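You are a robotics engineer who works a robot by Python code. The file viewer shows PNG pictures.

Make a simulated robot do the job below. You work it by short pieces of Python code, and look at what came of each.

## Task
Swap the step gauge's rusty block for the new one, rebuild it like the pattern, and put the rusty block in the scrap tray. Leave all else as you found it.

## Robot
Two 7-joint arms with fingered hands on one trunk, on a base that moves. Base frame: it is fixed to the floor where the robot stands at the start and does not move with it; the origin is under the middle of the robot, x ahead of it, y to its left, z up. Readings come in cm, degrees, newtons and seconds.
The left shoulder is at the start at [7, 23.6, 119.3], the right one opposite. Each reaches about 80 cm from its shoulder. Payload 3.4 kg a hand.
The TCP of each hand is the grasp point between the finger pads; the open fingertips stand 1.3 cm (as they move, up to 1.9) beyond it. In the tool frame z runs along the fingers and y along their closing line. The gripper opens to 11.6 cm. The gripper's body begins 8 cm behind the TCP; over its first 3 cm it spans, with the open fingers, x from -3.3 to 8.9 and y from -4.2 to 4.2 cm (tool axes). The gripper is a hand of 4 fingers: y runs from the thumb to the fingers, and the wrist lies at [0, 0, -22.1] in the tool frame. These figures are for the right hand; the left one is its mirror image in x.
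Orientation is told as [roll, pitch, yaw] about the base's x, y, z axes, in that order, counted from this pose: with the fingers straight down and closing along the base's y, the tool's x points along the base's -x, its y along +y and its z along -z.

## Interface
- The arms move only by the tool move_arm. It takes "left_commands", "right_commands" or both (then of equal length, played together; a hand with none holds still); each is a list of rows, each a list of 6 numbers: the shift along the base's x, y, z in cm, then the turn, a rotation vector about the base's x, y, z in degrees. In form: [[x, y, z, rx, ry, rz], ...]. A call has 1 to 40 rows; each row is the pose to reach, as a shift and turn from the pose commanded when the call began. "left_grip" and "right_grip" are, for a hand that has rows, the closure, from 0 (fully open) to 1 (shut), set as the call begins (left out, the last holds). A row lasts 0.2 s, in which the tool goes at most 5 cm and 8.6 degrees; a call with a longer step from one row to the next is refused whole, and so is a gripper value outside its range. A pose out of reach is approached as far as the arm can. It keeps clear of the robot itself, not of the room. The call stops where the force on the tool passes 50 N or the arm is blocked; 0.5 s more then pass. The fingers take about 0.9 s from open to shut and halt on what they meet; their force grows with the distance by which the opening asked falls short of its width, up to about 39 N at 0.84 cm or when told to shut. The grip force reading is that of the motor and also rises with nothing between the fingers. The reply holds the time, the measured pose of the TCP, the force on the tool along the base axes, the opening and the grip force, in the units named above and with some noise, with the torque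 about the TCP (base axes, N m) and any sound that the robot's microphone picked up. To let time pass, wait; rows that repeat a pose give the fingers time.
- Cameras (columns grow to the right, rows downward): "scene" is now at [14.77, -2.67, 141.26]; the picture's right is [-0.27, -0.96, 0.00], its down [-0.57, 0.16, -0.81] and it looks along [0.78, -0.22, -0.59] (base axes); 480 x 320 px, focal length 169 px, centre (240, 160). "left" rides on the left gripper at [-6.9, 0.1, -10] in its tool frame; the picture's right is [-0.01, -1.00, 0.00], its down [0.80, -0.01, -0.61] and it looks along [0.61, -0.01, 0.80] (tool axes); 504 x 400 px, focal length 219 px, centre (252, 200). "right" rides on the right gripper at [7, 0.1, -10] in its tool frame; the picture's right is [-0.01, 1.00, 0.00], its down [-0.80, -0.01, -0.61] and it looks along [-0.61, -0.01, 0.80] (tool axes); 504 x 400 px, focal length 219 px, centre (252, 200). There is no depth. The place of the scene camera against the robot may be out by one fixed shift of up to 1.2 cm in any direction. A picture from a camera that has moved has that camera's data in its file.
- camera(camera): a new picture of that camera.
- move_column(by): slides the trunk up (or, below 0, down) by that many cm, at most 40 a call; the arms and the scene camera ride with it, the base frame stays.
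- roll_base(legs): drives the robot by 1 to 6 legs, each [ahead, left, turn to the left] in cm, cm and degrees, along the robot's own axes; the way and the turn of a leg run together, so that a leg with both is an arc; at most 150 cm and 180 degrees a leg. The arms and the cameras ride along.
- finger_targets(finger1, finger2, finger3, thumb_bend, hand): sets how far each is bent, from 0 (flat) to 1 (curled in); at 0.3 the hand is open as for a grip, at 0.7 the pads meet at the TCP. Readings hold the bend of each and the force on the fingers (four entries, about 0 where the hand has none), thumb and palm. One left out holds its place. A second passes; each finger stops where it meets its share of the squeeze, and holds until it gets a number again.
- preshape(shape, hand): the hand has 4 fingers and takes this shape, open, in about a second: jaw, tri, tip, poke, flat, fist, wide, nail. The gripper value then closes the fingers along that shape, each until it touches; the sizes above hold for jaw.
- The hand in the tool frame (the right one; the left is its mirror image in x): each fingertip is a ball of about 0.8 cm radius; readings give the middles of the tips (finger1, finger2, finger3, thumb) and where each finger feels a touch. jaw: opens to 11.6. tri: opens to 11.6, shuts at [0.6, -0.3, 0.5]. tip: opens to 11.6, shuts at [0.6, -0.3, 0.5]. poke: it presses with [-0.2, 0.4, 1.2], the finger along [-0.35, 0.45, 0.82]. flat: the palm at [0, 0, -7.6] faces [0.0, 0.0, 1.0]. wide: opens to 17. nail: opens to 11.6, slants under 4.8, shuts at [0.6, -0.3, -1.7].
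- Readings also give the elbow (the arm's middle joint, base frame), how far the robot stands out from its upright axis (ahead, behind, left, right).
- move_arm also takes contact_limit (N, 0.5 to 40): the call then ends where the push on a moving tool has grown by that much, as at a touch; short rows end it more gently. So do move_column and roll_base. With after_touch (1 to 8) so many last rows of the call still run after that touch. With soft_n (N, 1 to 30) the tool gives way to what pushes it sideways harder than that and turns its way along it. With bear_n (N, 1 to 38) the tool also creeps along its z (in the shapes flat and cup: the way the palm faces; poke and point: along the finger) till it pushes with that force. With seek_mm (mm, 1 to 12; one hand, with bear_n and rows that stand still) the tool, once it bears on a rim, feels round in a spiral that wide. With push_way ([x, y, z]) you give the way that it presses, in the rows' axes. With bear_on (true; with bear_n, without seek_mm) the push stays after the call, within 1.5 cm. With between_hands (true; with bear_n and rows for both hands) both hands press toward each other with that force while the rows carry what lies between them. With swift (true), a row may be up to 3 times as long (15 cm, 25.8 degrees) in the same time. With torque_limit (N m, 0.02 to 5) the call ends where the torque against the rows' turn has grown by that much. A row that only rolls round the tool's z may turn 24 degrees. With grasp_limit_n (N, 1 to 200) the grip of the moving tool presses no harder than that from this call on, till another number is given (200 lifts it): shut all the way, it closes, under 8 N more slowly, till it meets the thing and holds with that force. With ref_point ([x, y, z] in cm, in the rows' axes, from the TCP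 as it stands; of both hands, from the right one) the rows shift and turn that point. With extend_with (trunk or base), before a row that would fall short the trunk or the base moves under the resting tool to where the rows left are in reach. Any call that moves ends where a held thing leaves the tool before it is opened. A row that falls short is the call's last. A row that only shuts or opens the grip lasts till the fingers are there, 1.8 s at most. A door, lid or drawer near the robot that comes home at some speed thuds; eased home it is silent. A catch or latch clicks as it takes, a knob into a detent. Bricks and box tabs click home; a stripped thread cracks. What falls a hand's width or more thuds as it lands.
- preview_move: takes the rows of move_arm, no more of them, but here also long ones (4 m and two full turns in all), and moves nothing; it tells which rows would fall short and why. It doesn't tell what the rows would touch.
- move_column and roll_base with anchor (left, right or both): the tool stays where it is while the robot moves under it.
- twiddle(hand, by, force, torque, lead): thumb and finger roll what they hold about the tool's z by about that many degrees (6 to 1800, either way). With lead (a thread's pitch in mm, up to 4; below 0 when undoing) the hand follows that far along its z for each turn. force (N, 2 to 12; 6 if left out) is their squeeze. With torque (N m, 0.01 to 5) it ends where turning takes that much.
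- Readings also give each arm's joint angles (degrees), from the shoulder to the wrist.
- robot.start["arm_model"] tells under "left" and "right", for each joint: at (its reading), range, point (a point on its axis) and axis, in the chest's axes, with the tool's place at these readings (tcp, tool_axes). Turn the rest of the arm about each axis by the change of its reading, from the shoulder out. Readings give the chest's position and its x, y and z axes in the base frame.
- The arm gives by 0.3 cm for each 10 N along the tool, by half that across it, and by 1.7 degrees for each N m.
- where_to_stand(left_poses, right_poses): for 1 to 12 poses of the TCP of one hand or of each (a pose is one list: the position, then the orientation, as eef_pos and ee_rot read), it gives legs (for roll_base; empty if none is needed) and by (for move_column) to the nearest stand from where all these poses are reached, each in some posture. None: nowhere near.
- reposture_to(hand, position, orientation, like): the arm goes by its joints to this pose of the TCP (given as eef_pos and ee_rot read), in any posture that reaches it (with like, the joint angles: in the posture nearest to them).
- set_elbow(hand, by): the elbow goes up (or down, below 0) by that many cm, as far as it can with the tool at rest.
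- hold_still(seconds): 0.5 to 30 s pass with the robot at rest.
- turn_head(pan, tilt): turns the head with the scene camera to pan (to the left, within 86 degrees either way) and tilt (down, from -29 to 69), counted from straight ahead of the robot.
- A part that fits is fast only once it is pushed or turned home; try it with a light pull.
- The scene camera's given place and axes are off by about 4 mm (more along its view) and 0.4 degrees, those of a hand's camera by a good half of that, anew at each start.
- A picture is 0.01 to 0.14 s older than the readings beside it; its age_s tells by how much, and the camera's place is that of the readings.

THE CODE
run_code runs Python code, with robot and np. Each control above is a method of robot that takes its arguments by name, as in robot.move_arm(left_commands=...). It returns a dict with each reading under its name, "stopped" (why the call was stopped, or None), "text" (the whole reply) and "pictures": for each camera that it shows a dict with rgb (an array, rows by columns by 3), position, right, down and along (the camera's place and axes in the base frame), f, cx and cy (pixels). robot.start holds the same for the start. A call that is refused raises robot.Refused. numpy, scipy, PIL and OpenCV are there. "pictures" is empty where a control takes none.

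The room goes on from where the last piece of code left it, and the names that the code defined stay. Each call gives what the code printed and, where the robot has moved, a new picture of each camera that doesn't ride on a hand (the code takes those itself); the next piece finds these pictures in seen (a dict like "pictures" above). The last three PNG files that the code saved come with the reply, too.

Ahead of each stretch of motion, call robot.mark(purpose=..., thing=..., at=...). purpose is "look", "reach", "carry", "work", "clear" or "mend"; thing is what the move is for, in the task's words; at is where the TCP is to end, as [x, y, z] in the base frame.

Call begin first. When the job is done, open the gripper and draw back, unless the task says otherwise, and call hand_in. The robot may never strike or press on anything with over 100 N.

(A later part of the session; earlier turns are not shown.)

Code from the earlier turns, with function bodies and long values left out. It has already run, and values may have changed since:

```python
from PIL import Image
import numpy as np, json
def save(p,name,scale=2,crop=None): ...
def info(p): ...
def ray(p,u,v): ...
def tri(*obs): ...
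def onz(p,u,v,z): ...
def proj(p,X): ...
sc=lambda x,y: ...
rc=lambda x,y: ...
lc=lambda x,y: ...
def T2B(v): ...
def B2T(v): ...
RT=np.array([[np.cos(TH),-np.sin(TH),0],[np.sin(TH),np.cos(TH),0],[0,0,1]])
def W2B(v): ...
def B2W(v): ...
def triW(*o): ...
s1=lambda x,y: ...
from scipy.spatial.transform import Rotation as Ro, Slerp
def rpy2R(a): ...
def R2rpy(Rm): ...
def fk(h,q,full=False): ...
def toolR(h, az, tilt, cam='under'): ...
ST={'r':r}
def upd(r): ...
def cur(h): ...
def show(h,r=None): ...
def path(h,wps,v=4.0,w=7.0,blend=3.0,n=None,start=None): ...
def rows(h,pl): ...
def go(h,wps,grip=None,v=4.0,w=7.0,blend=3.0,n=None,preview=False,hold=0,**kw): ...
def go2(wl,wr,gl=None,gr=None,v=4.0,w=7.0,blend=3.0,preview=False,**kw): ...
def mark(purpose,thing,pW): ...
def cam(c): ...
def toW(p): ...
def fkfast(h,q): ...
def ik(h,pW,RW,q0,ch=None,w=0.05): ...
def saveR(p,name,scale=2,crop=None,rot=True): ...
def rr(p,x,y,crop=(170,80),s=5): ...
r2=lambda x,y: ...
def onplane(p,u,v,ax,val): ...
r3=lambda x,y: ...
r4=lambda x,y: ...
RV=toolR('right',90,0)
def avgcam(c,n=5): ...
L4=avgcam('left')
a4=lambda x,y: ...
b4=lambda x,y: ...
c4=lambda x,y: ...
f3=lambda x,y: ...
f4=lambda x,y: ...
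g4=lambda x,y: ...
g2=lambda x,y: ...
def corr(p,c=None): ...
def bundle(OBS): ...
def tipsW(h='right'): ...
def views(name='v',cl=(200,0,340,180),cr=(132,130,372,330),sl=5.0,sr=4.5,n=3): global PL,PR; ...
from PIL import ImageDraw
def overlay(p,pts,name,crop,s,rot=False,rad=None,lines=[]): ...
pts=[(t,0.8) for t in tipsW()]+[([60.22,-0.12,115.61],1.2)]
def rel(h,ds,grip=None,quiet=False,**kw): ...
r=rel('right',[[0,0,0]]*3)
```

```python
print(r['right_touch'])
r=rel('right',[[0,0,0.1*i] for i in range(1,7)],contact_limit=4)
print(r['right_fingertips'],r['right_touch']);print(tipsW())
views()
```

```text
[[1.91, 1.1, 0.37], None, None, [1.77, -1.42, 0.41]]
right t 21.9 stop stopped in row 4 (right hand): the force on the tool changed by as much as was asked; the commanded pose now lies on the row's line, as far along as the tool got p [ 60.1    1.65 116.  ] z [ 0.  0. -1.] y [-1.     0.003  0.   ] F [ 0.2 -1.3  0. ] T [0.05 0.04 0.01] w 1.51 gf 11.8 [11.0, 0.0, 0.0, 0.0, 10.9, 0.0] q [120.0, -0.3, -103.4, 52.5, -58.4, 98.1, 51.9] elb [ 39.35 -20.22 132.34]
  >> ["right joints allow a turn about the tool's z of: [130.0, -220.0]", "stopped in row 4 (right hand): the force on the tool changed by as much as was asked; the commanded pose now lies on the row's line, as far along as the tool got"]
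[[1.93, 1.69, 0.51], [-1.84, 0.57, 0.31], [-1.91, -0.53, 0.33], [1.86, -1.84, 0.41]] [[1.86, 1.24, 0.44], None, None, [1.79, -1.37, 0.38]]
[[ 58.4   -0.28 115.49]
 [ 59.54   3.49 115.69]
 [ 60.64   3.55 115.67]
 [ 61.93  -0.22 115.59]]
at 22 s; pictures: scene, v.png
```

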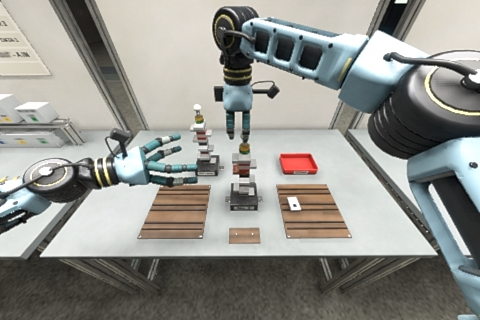

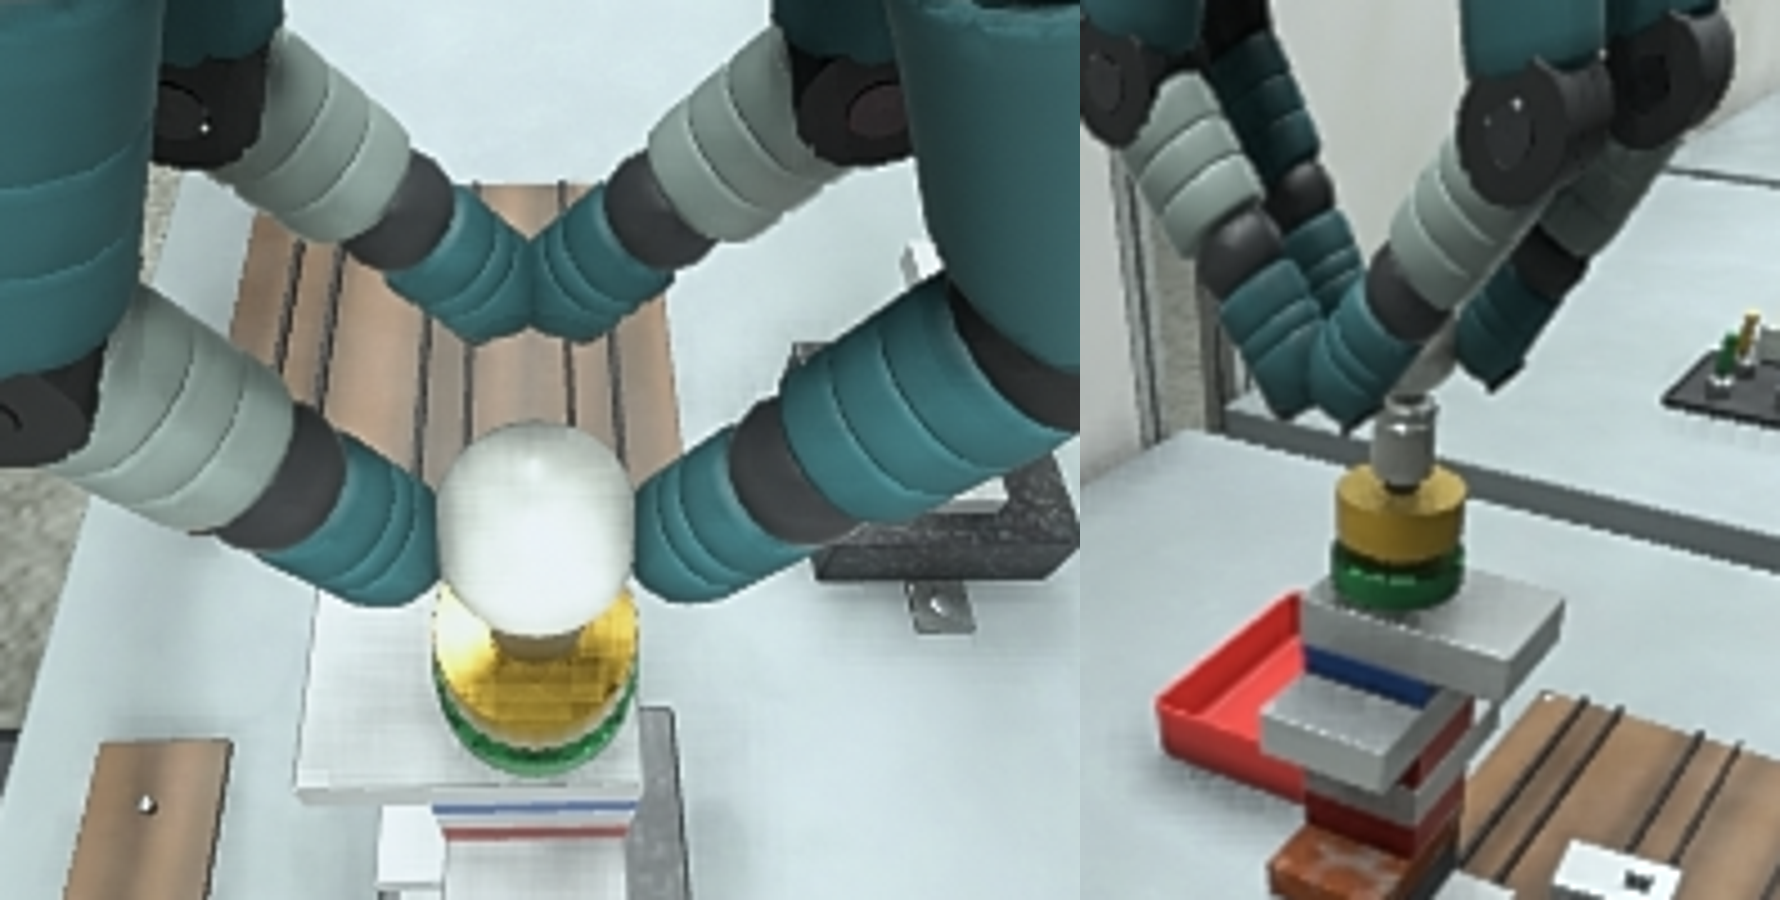

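```python
def pinchc(h='right'):
    t=np.array(ST['r'][h+'_fingertips']);return (t[0]+t[3])/2
def spin(deg,dz=0,step=8,ref=None,grip=None,**kw):
    p,Rm=cur('right');ref=pinchc() if ref is None else np.array(ref)
    n=int(np.ceil(abs(deg)/step))
    rw=[[0,0,dz*i/n,0,0,deg*i/n] for i in range(1,n+1)]
    return rel('right',rw,grip=grip,ref_point=(RT@(Rm@ref)).round(3).tolist(),**kw)
r=spin(48,0.02,ref=[1.88,-0.08,0.45],torque_limit=0.25)
print(r['right_fingertips'],r['right_touch']);print(tipsW())
views()
```

```text
right t 24.8 stop None p [ 59.12   0.72 116.  ] z [ 0.    -0.002 -1.   ] y [-0.674 -0.738  0.002] F [ 7.9 -8.3  0.1] T [-0.03 -0.02 -0.22] w 1.52 gf 12.2 [8.7, 0.0, 0.0, 0.1, 13.9, 0.0] q [118.2, 4.2, -97.5, 59.6, -63.3, 99.7, 8.4] elb [ 39.8  -22.46 131.73]
  >> ["right joints allow a turn about the tool's z of: [180.0, -180.0]"]
[[1.92, 1.39, 0.39], [-1.84, 0.57, 0.31], [-1.91, -0.53, 0.33], [1.95, -1.8, 0.42]] [[1.73, 0.91, 0.34], None, None, [1.8, -1.42, 0.36]]
[[ 59.6   -1.6  115.62]
 [ 57.38   1.54 115.69]
 [ 58.07   2.4  115.67]
 [ 61.78   0.74 115.58]]
at 25 s; pictures: scene, v.png
```

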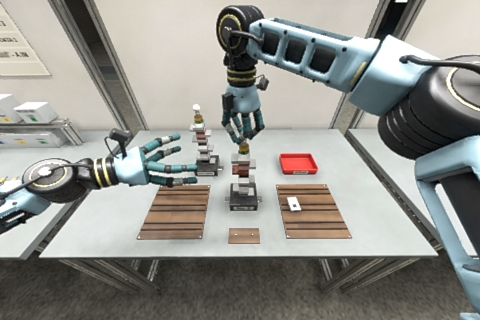

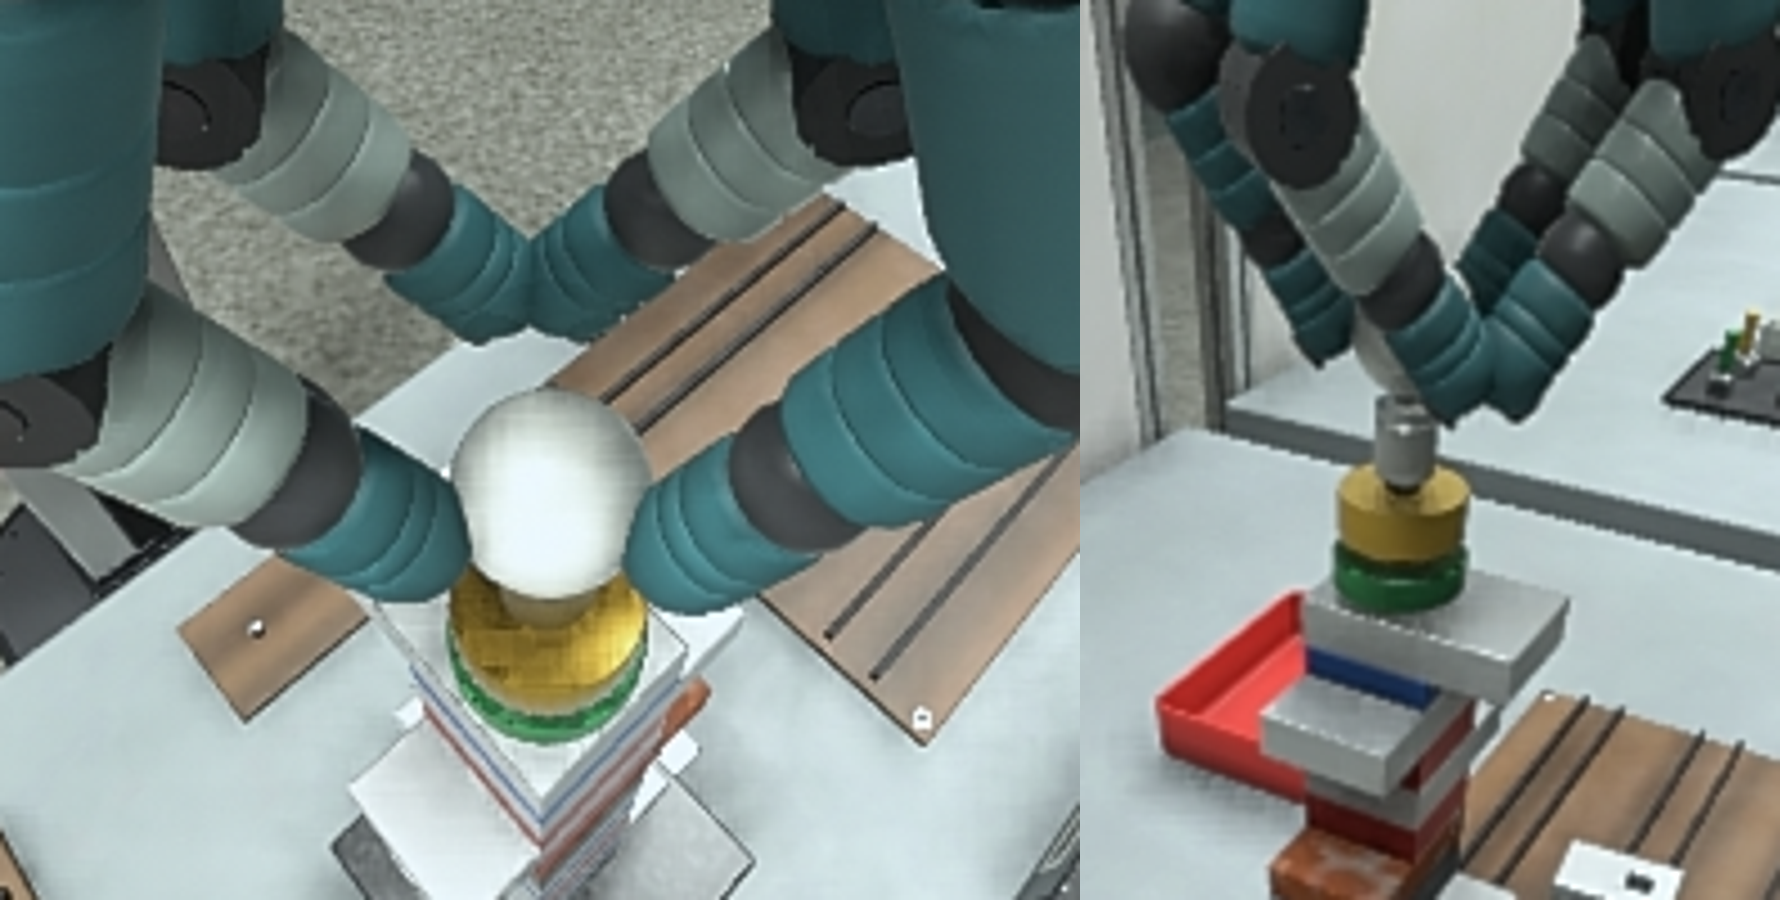

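```python
mark('mend','ball on top of the step gauge',[58.8,1.2,116.05])
r=rel('right',[[0,0,0]]*2,grip=0.70)
print(r['right_fingertips']);print(tipsW())
def pinchW():
    t=tipsW();return (t[0]+t[3])/2
BALL=np.array([60.19,-0.08,115.6])
p,Rm=cur('right');d=BALL-(p+Rm@[1.9,0,0.5]);print(d)
r=rel('right',[d]*2)
p,Rm=cur('right');print(BALL-(p+Rm@[1.9,0,0.5]))
views()
```

```text
right t 26.8 stop None p [ 58.86   0.89 116.11] z [-0.001 -0.004 -1.   ] y [-0.674 -0.738  0.003] F [-0.4 -0.7  0.5] T [-0.   -0.02 -0.03] w 3.49 gf 0.1 [0.1, 0.0, 0.0, 0.0, 0.0, 0.1] q [118.0, 4.0, -97.6, 59.1, -63.2, 99.8, 8.0] elb [ 39.56 -22.53 132.04]
  >> ["right joints allow a turn about the tool's z of: [180.0, -180.0]"]
[[1.91, 2.56, 0.51], [-1.88, 2.62, 0.43], [-1.89, -2.59, 0.37], [1.9, -2.66, 0.5]]
[[ 58.55  -2.29 115.61]
 [ 55.71   0.22 115.69]
 [ 59.21   4.07 115.73]
 [ 62.06   1.57 115.6 ]]
[-0.07562273  0.31593128 -0.01331993]
right t 27.5 stop None p [ 58.59   1.45 115.99] z [-0.002 -0.005 -1.   ] y [-0.668 -0.744  0.005] F [ 1.  -0.6  0.9] T [ 0.02 -0.02 -0.02] w 3.48 gf 0.1 [0.0, 0.0, 0.0, 0.0, 0.0, 0.0] q [118.1, 3.4, -97.3, 59.2, -63.1, 99.8, 8.2] elb [ 39.7  -22.07 132.24]
  >> ["right joints allow a turn about the tool's z of: [170.0, -180.0]"]
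[ 0.18774088 -0.25630129  0.10667626]
at 27 s; pictures: scene, v.png
```

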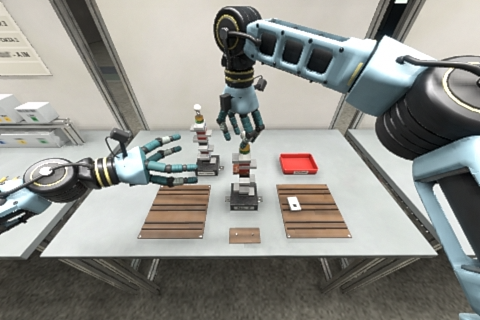

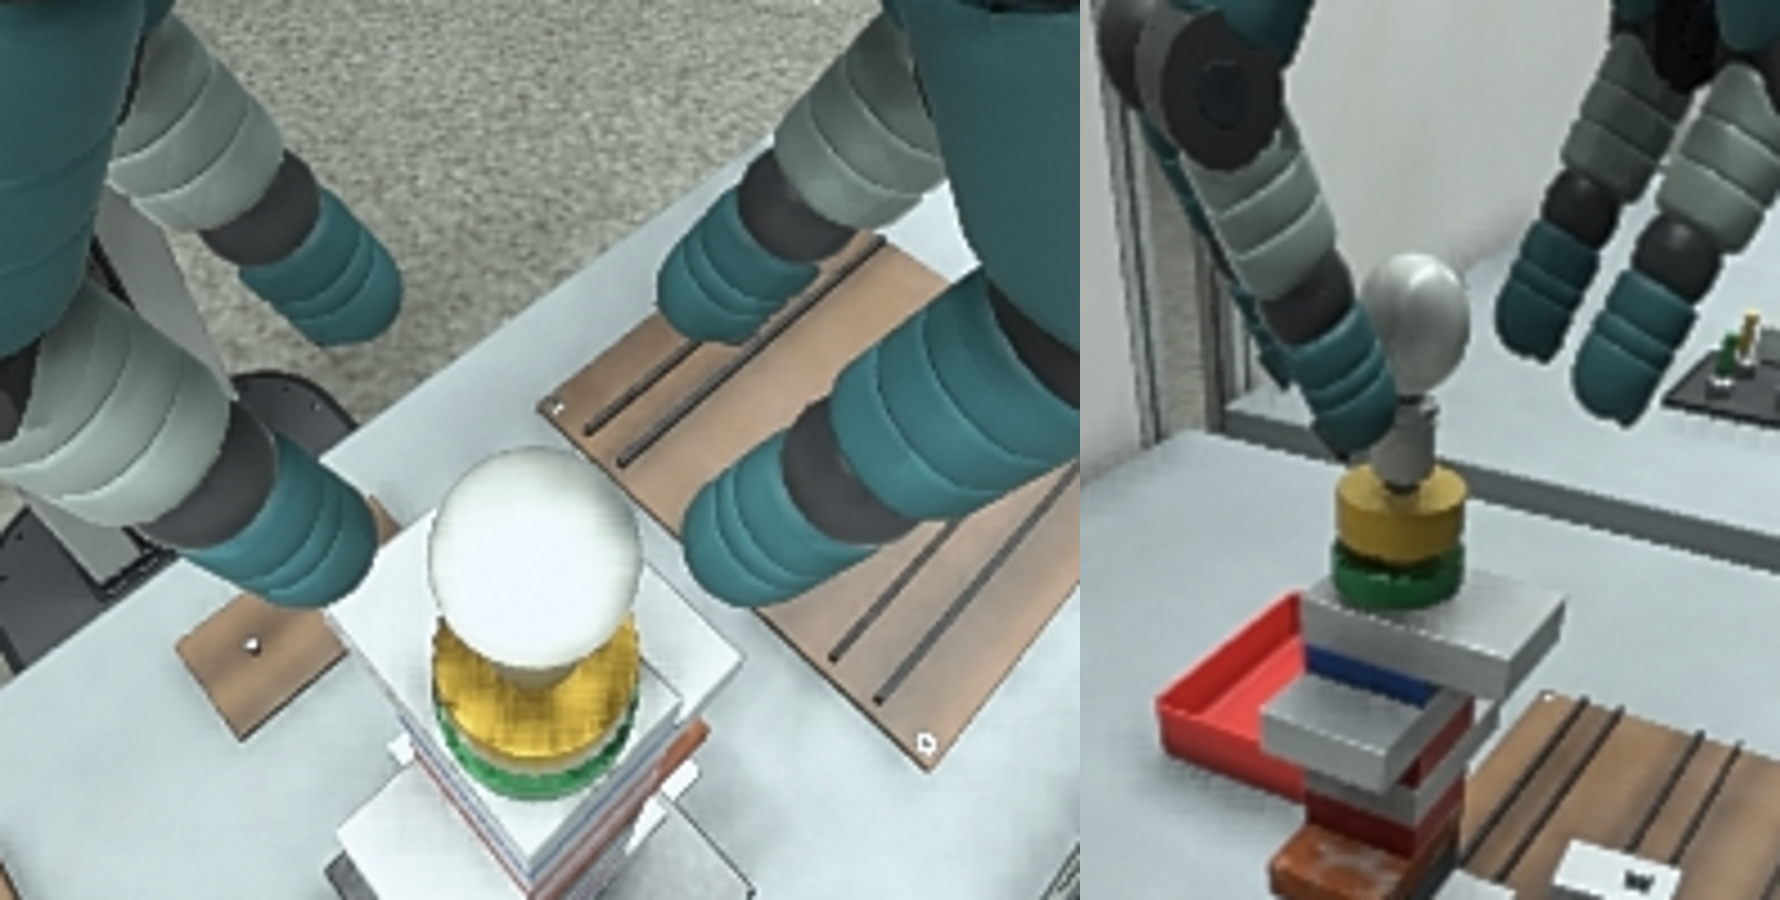

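```python
r=rel('right',[[0.07,-0.08,0.02],[0.14,-0.16,0.05]])
p,Rm=cur('right');print(BALL-(p+Rm@[1.9,0,0.5]))
r=rel('right',[[0,0,0]]*3,grip=1,grasp_limit_n=30)
print(r['right_fingertips'],r['right_touch'],pinchW())
```

```text
right t 28.4 stop None p [ 58.72   1.23 116.1 ] z [-0.002 -0.005 -1.   ] y [-0.668 -0.744  0.005] F [-0.1  1.4  0.5] T [ 0.02 -0.02  0.01] w 3.48 gf 0.0 [0.0, 0.0, 0.1, 0.0, 0.1, 0.0] q [118.1, 3.5, -97.3, 59.0, -63.2, 99.9, 8.0] elb [ 39.86 -22.12 132.06]
  >> ["right joints allow a turn about the tool's z of: [180.0, -180.0]"]
[ 0.05677512 -0.0375595  -0.00332374]
right t 30.0 stop None p [ 58.71   1.22 116.08] z [-0.002 -0.005 -1.   ] y [-0.668 -0.744  0.005] F [-0.1 -0.  -0.6] T [-0.03  0.01  0.02] w 1.8 gf 29.6 [8.4, 0.0, 0.0, 0.1, 8.1, 0.0] q [118.0, 3.6, -97.3, 59.0, -63.1, 99.9, 8.0] elb [ 39.86 -22.12 132.06]
  >> ["right joints allow a turn about the tool's z of: [180.0, -180.0]"]
[[1.89, 1.7, 0.39], [-1.85, 0.63, 0.24], [-1.95, -0.59, 0.21], [1.96, -1.95, 0.41]] [[1.8, 1.26, 0.46], None, None, [1.92, -1.29, 0.41]] [6.0225e+01 2.5000e-02 1.1568e+02]
at 30 s; pictures: scene
```

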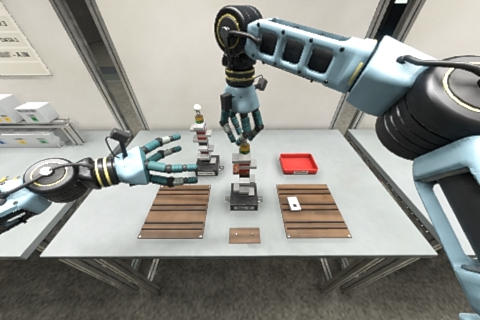

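```python
mark('work','ball on top of the step gauge',[58.3,0,116.1])
r=upd(robot.hold_still(seconds=0.6));show('right');print(r['right_fingertips'],r['right_touch'],r['right_bend'])
```

```text
right t 30.6 stop None p [ 58.72   1.23 116.07] z [-0.005 -0.005 -1.   ] y [-0.667 -0.745  0.007] F [0.9 0.4 0.2] T [-0.05  0.05  0.03] w 1.84 gf 30.1 [27.4, 0.0, 0.0, 0.1, 27.1, 0.1] q [118.0, 3.5, -97.3, 59.0, -63.1, 100.0, 8.0] elb [ 39.72 -22.01 131.72]
[[1.87, 1.65, 0.43], [-1.93, 0.45, 0.15], [-1.94, -0.53, 0.13], [2.0, -1.68, 0.3]] [[1.91, 1.2, 0.47], None, None, [1.82, -1.27, 0.48]] [0.65, 0.72, 0.72, 0.62]
at 31 s; pictures: scene
```

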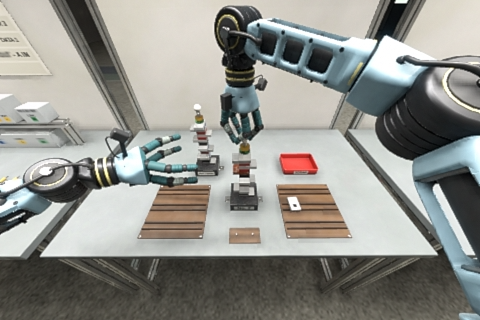

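```python
r=spin(32,0.02,ref=[1.9,-0.03,0.45],torque_limit=0.55)
print(r['right_fingertips'],r['right_touch'],pinchW())
views()
```

```text
right t 32.1 stop None p [ 58.34   0.21 116.05] z [-0.003  0.001 -1.   ] y [-0.181 -0.984  0.   ] F [ 3.  -1.2  3.2] T [-0.05 -0.02 -0.32] w 1.83 gf 30.0 [28.2, 0.1, 0.1, 0.0, 29.3, 0.1] q [116.3, 6.4, -93.8, 62.7, -66.2, 101.2, -21.7] elb [ 39.99 -23.38 131.38]
  >> ["right joints allow a turn about the tool's z of: [210.0, -150.0]"]
[[1.87, 1.65, 0.43], [-1.93, 0.45, 0.15], [-1.94, -0.53, 0.13], [2.11, -1.72, 0.26]] [[1.87, 1.18, 0.47], None, None, [2.0, -1.24, 0.41]] [ 6.03000e+01 -1.15000e-01  1.15695e+02]
at 32 s; pictures: scene, v.png
```

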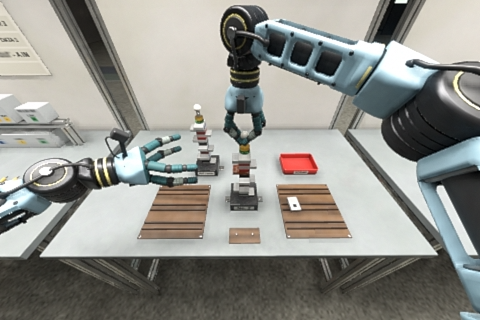

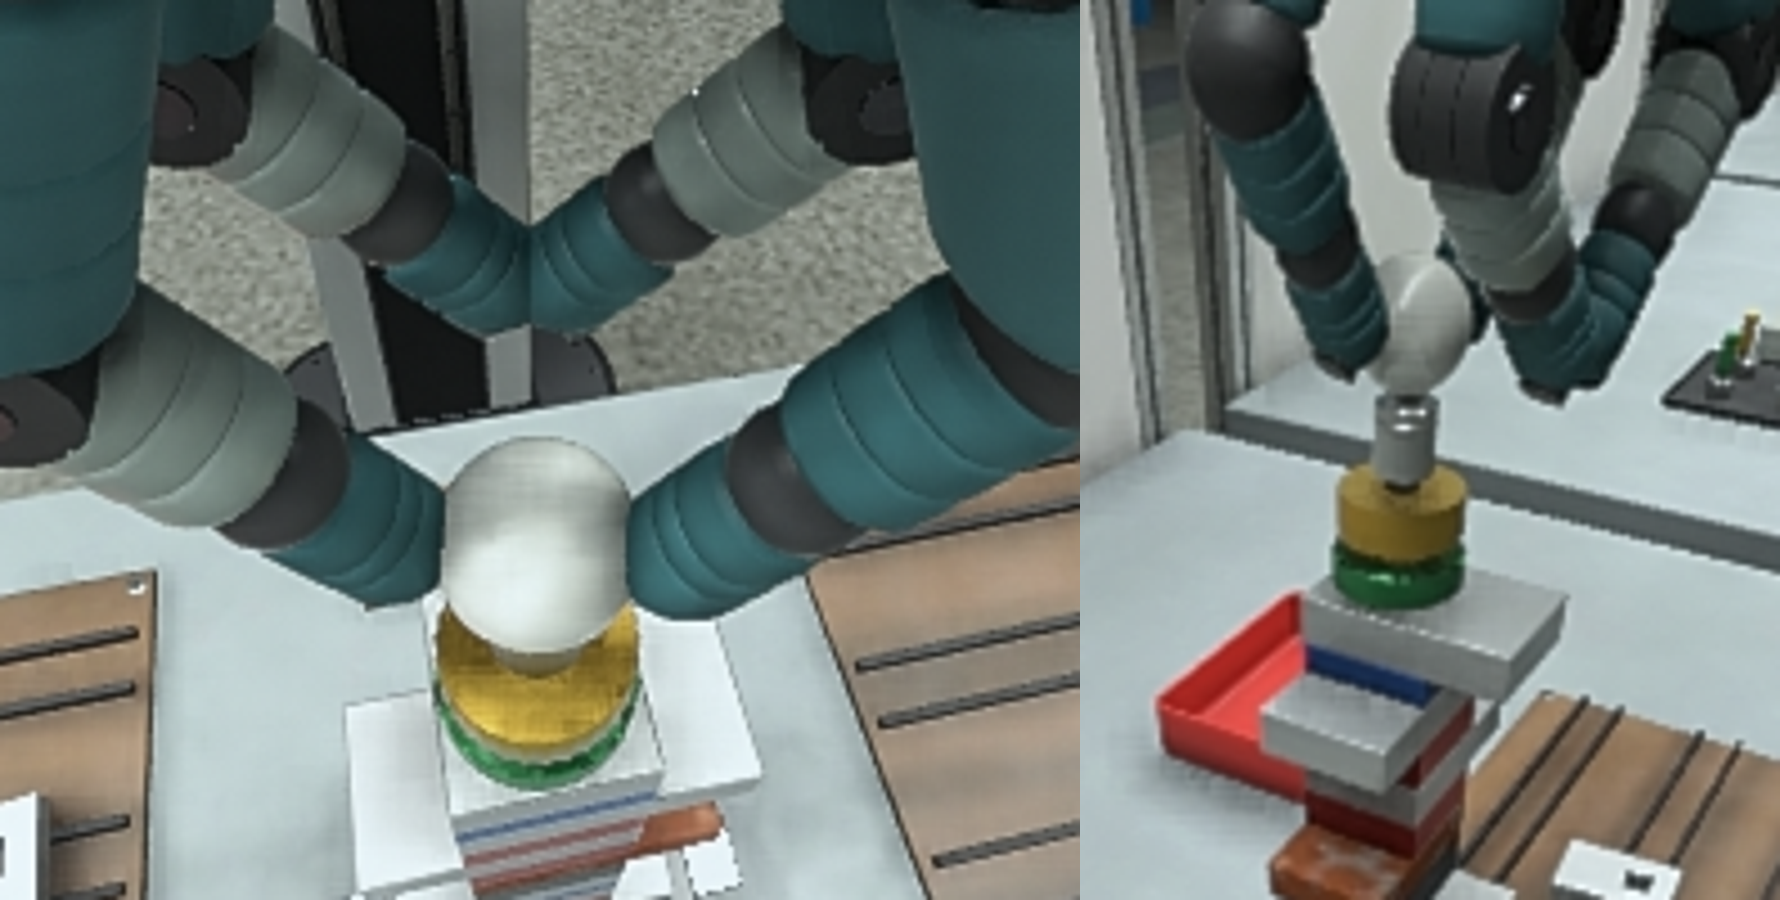

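```python
r=spin(64,0.08,ref=[1.9,-0.03,0.45],torque_limit=0.3)
print(r['right_fingertips'],r['right_touch'],pinchW())
views()
```

```text
right t 34.3 stop None p [ 59.79  -0.68 116.04] z [ 0.003  0.002 -1.   ] y [ 0.807 -0.591  0.002] F [20.8 18.5  0.6] T [ 0.01 -0.14 -0.3 ] w 1.56 gf 30.1 [22.2, 0.0, 0.0, 0.0, 30.1, 0.1] q [112.7, 9.0, -87.8, 63.5, -72.4, 104.1, -86.3] elb [ 40.77 -24.81 129.85]
  >> ["right joints allow a turn about the tool's z of: [270.0, -80.0]"]
[[1.9, 1.2, 0.22], [-1.93, 0.45, 0.15], [-1.94, -0.53, 0.13], [1.99, -1.34, 0.19]] [[1.6, 0.83, 0.3], None, None, [1.73, -0.99, 0.28]] [ 60.885   0.93  115.84 ]
at 34 s; pictures: scene, v.png
```

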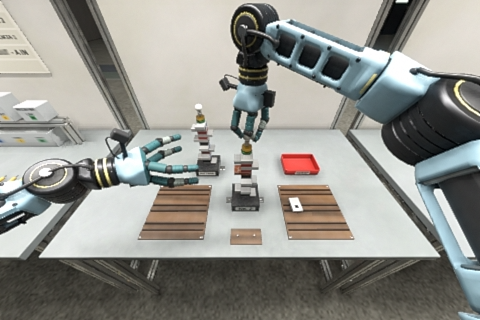

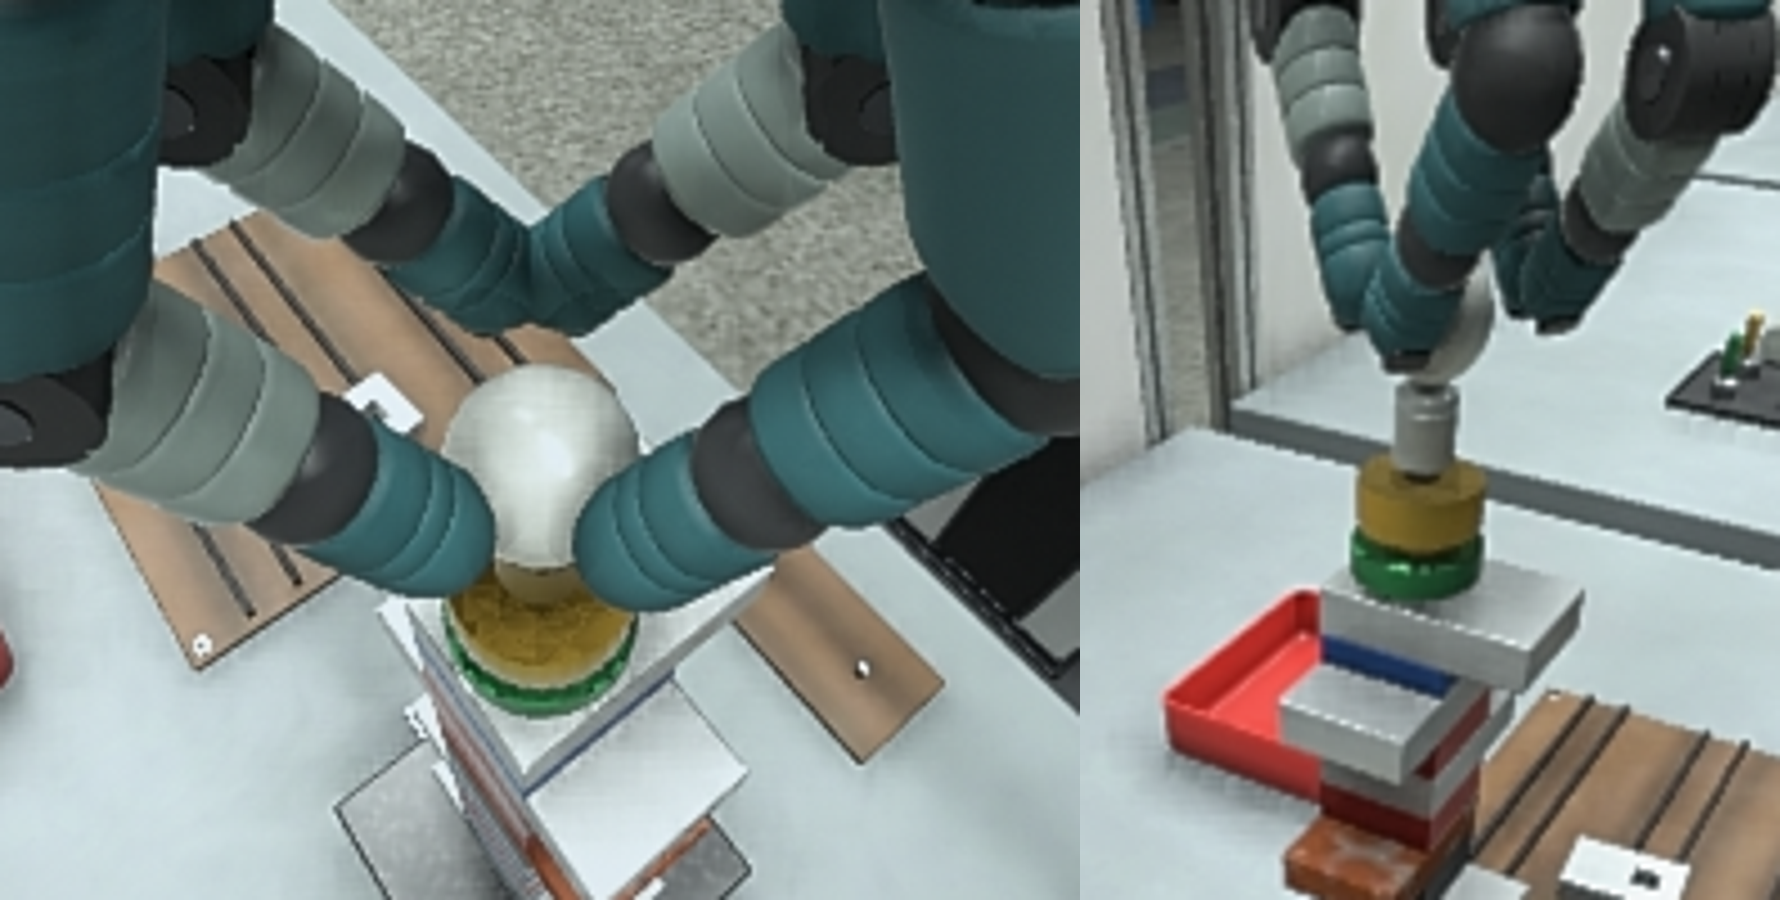

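```python
mark('mend','ball on top of the step gauge',[59.1,-1.6,116.1])
r=rel('right',[[0,0,0]]*2,grip=0.66)
print(pinchW(),r['robot x, y, heading'],r['left_eef_pos'])
views(n=6)
a=Image.fromarray(L4['rgb'].astype(np.uint8)).crop((240,40,295,135)).resize((660,1140),Image.BICUBIC)
b=Image.fromarray(PL['rgb'].astype(np.uint8)).crop((240,40,295,135)).resize((660,1140),Image.BICUBIC)
im=Image.new('RGB',(1320,1140));im.paste(a,(0,0));im.paste(b,(660,0));im.save('cmp.png')
```

```text
right t 36.5 stop None p [ 59.38  -1.11 116.  ] z [ 0.006  0.002 -1.   ] y [ 0.806 -0.592  0.003] F [-0.2  1.2  0. ] T [ 0.03  0.01 -0.03] w 3.9 gf 0.1 [0.1, 0.0, 0.0, 0.0, 0.0, 0.0] q [112.4, 7.9, -88.1, 61.9, -72.6, 104.2, -86.8] elb [ 40.82 -24.23 130.01]
  >> ["right joints allow a turn about the tool's z of: [270.0, -80.0]"]
[ 60.46    0.38  115.485] [23.64, 12.65, -19.3] [70.65, 11.62, 114.07]
at 37 s; pictures: scene, v.png, cmp.png
```

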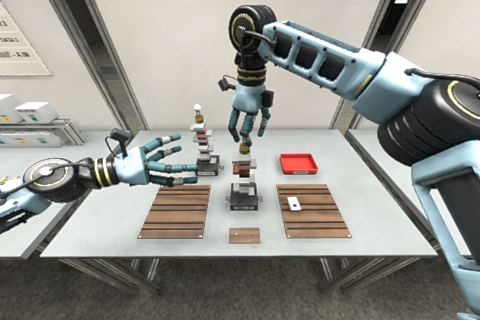

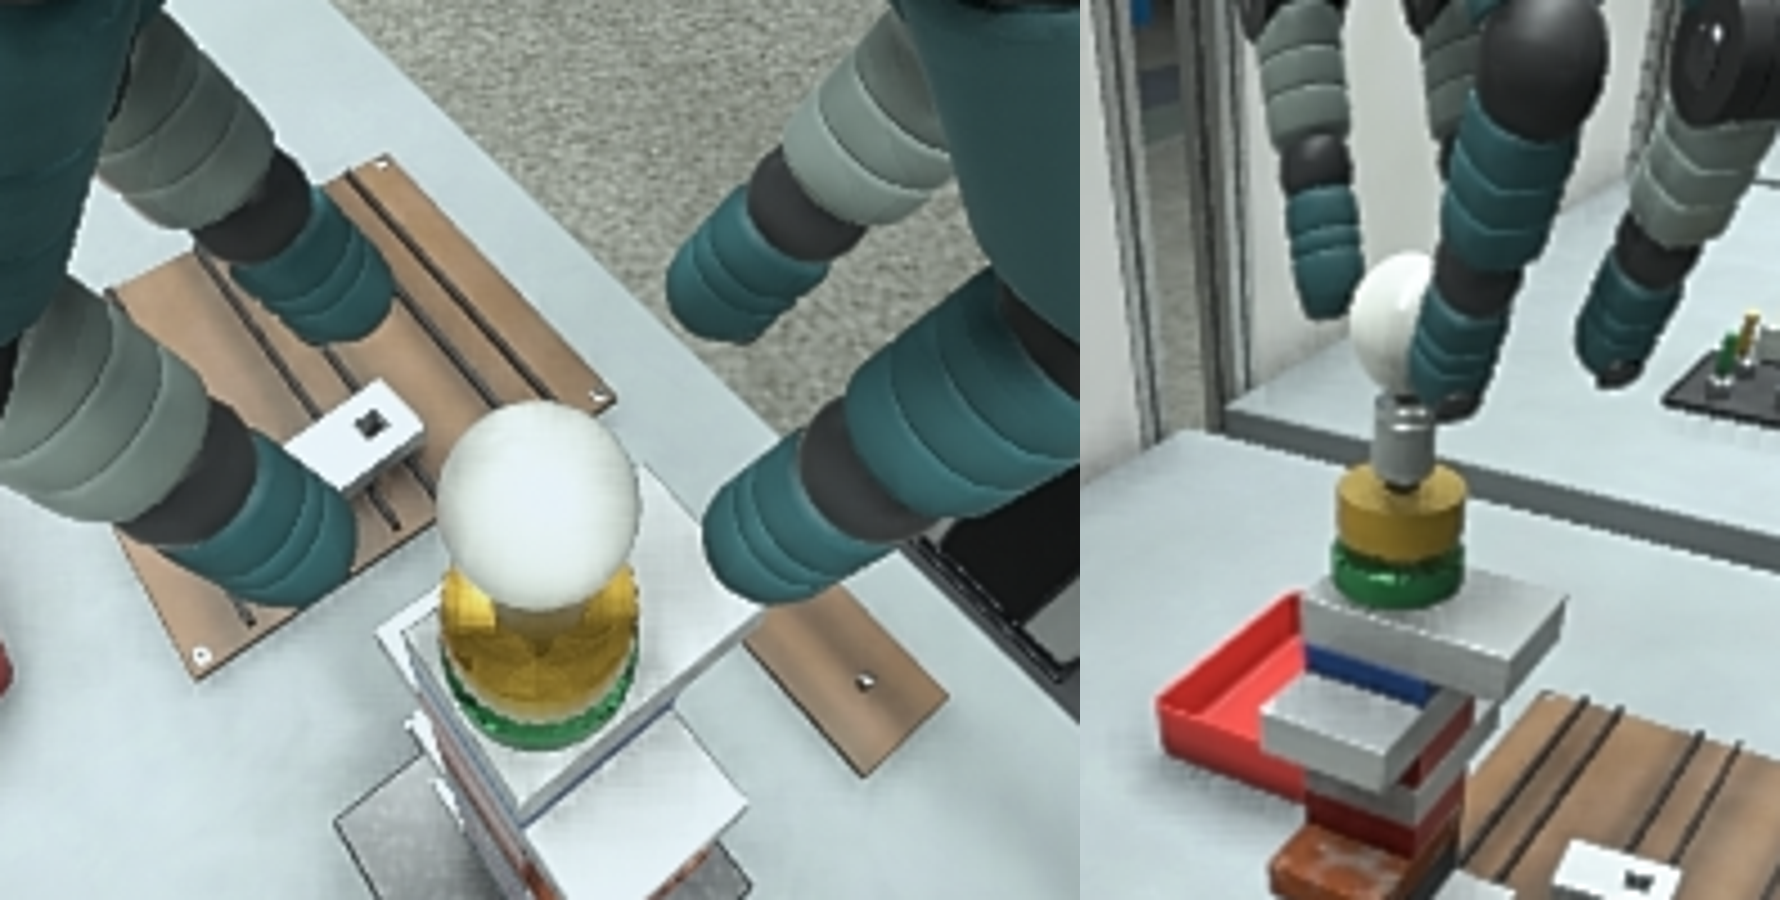

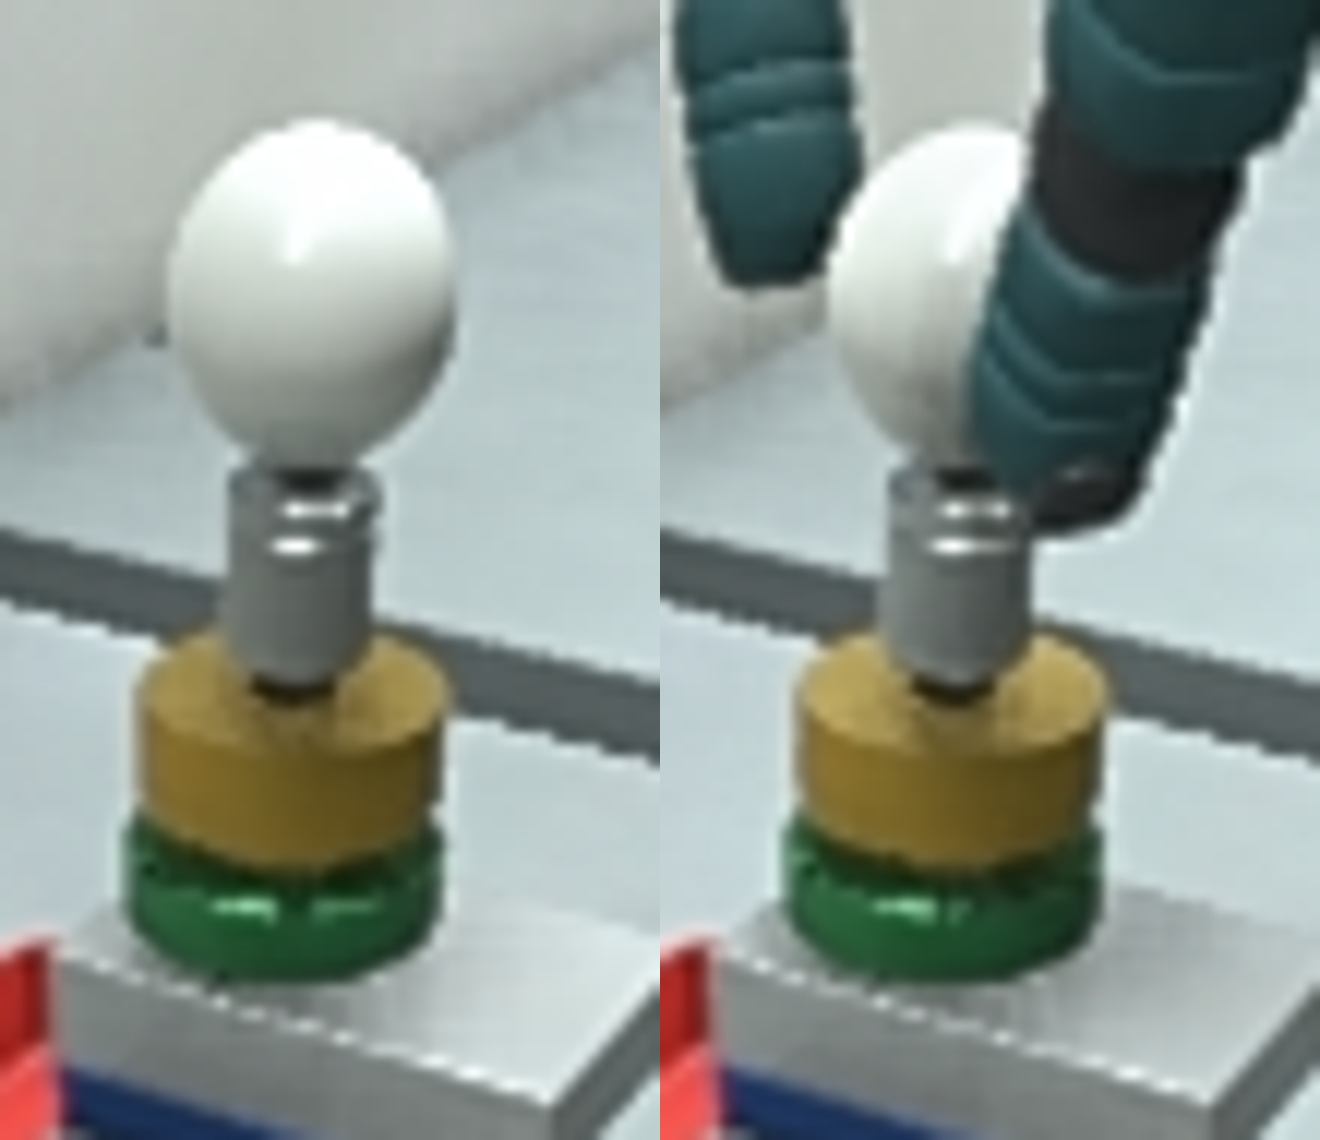

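```python
p,Rm=cur('right');Rc=toolR('right',90+48+32+64,0)
CMD={'right':(np.array([60.22,-0.1,116.16])-Rc@[1.9,0,0],Rc),'left':cur('left')}
print(np.round(Ro.from_matrix(Rm@Rc.T).as_rotvec(degrees=True),2))
def send(h,pl,grip=None,quiet=False,preview=False,**kw):
    p0,Rm0=CMD[h]
    rw=[np.r_[RT@(p-p0),RT@Ro.from_matrix(Rm@Rm0.T).as_rotvec(degrees=True)].round(4).tolist() for p,Rm in pl]
    if preview: t=robot.preview_move(**{h+'_commands':rw})['text'];print(t.split('\n')[0]);return 'fall short' not in t
    a={h+'_commands':rw}
    if grip is not None:a[h+'_grip']=grip
    r=upd(robot.move_arm(**a,**kw))
    CMD[h]=cur(h) if (r['stopped'] or 'bear_n' in kw or 'soft_n' in kw) else (np.array(pl[-1][0],float),pl[-1][1])
    if not quiet: brief(h)
    return r
def brief(h='right'):
    r=ST['r'];p,Rm=cur(h);F=r.get(h+'_mean force') or r[h+'_force']
    e=Ro.from_matrix(Rm@CMD[h][1].T).as_rotvec(degrees=True)
    print('t',r['t'],'p',np.round(p,2),'err',np.round(p-CMD[h][0],2),np.round(e,1),'F',np.round(RT.T@np.array(F,float),1),'T',np.round(RT.T@np.array(r[h+'_wrist_torque']),2),'w',r[h+'_grip_width'],'ff',r[h+'_finger forces'],'q',np.round(r[h+'_joint angles']).astype(int).tolist())
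    ex=[l for l in r['text'].split('\n') if not l.startswith(('left','right','t:','trunk travel','robot x','stands out','chest','head pan'))]
    if ex or r['stopped']: print('  >>',r['stopped'],[x for x in ex if x!=r['stopped']])
def go(h,wps,grip=None,v=4.0,w=7.0,blend=3.0,n=None,hold=0,**kw):
    pl=path(h,wps,v,w,blend,n,start=CMD[h]);return send(h,pl+[pl[-1]]*hold,grip,**kw)
def stay(n=1,grip=None,h='right',**kw): return send(h,[CMD[h]]*n,grip,**kw)
def Rz(d): return Ro.from_euler('z',d,degrees=True).as_matrix()
def arc(c,off,az0,az1,z0,z1,step=8):
    n=int(np.ceil(abs(az1-az0)/step));out=[]
    for i in range(1,n+1):
        Rm=toolR('right',az0+(az1-az0)*i/n,0);out.append((np.array([c[0],c[1],z0+(z1-z0)*i/n])-Rm@[off,0,0],Rm))
    return out
mark('reach','ball on top of the step gauge',[60.2,1.8,115.85])
pl=arc([60.19,-0.08],1.9,234,90,116.1,115.85)
r=send('right',pl+[pl[-1]]);print(pinchW())
views()
```

```text
[ 0.12 -0.34 -0.3 ]
t 40.8 p [ 60.21   1.77 115.86] err [ 0.02 -0.05  0.01] [-0.   0.4  0.2] F [-0.  -0.2  0.5] T [-0.02 -0.01 -0.01] w 3.88 ff [0.1, 0.1, 0.1, 0.0, 0.1, 0.0] q [118, 0, -100, 52, -62, 100, 52]
[ 6.02400e+01 -7.00000e-02  1.15335e+02]
at 41 s; pictures: scene, v.png
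```

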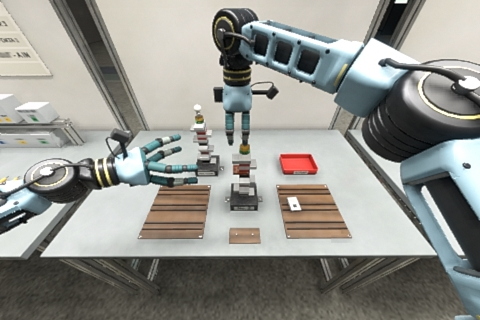

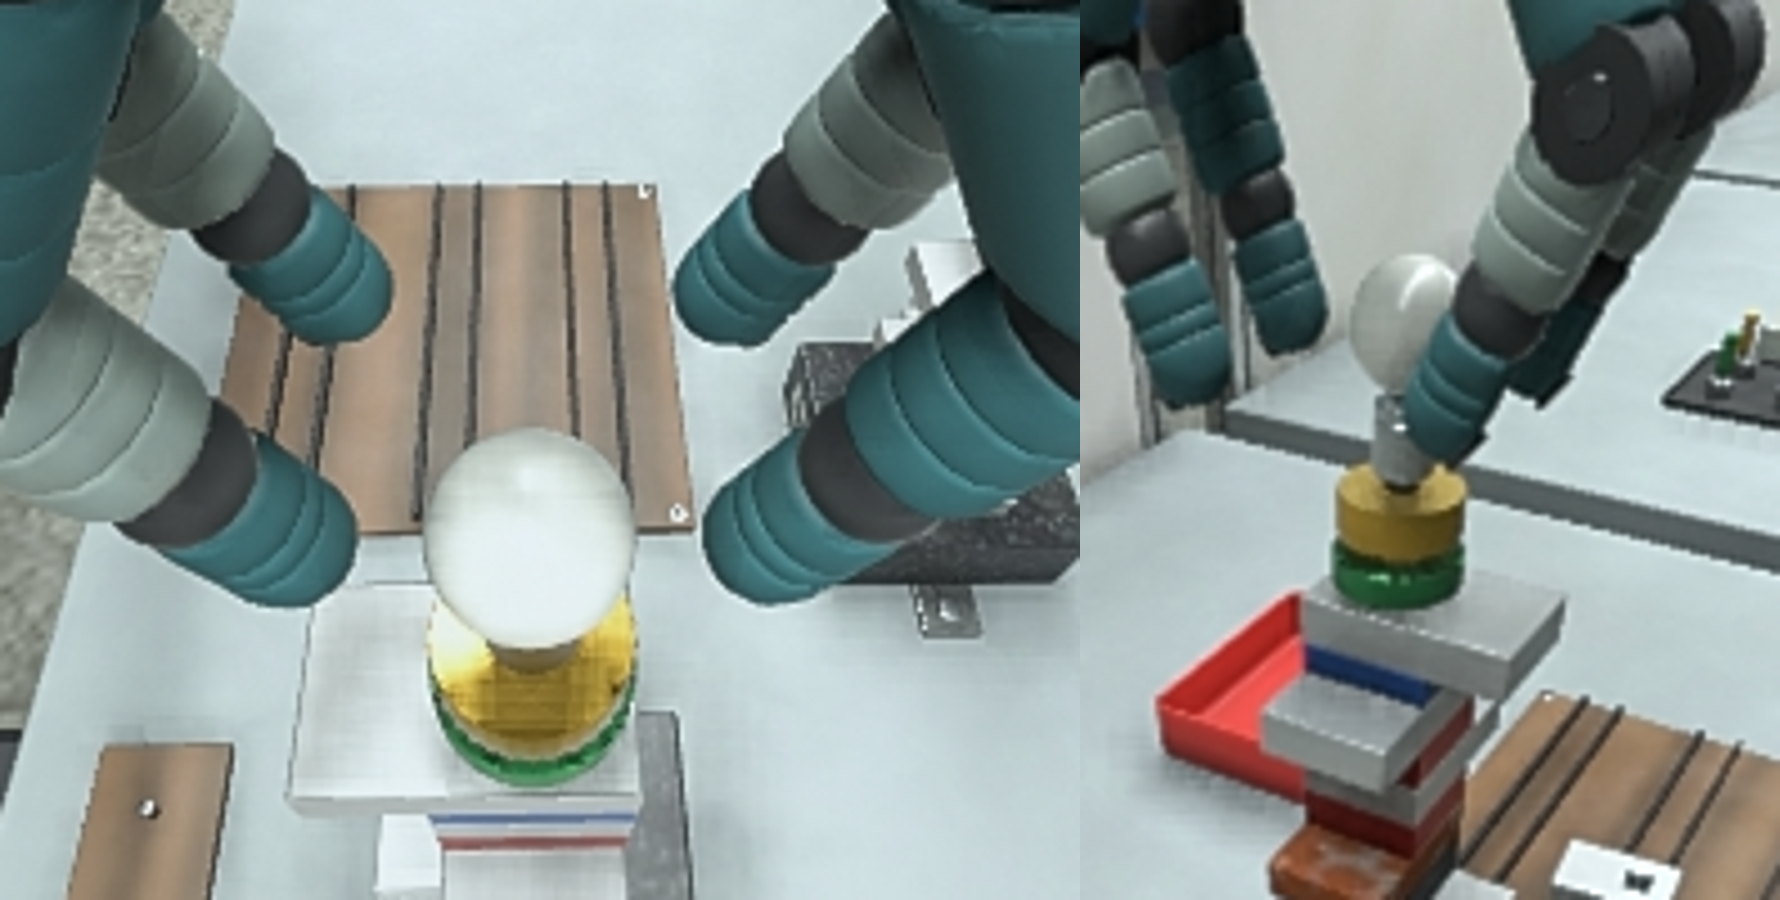

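```python
r=stay(6,grip=1,grasp_limit_n=26);print(r['right_fingertips'],r['right_touch'],pinchW())
mark('work','ball on top of the step gauge',[60.2,1.8,118.3])
p0,R_=CMD['right']
r=send('right',[(p0+[0,0,0.2*i],R_) for i in range(1,13)],contact_limit=16)
print(r['right_fingertips'],r['right_touch'],pinchW())
views()
```

```text
t 43.3 p [ 60.13   1.94 115.71] err [-0.06  0.12 -0.14] [0.1 0.2 0.1] F [ 0. -0. -0.] T [ 0.04  0.06 -0.01] w 1.43 ff [24.7, 0.0, 0.0, 0.1, 25.8, 0.1] q [118, 0, -100, 52, -62, 99, 52]
[[1.91, 1.72, 0.42], [-1.92, 0.5, 0.3], [-1.89, -0.49, 0.31], [1.82, -1.57, 0.38]] [[1.9, 1.27, 0.43], None, None, [1.79, -1.19, 0.36]] [6.00550e+01 8.00000e-02 1.15305e+02]
t 46.1 p [ 60.13   1.91 118.15] err [-0.06  0.09 -0.1 ] [-0.   0.1  0.2] F [-0.3 -0.7 -0.9] T [0.02 0.02 0.02] w 1.43 ff [25.6, 0.1, 0.1, 0.0, 25.5, 0.0] q [120, -2, -99, 48, -62, 102, 51]
  >> None ['heard: pop']
[[1.91, 1.72, 0.42], [-1.92, 0.5, 0.3], [-1.89, -0.49, 0.31], [1.79, -1.57, 0.27]] [[1.86, 1.28, 0.42], None, None, [1.67, -1.15, 0.3]] [6.00650e+01 6.50000e-02 1.17805e+02]
at 46 s; pictures: scene, v.png
```

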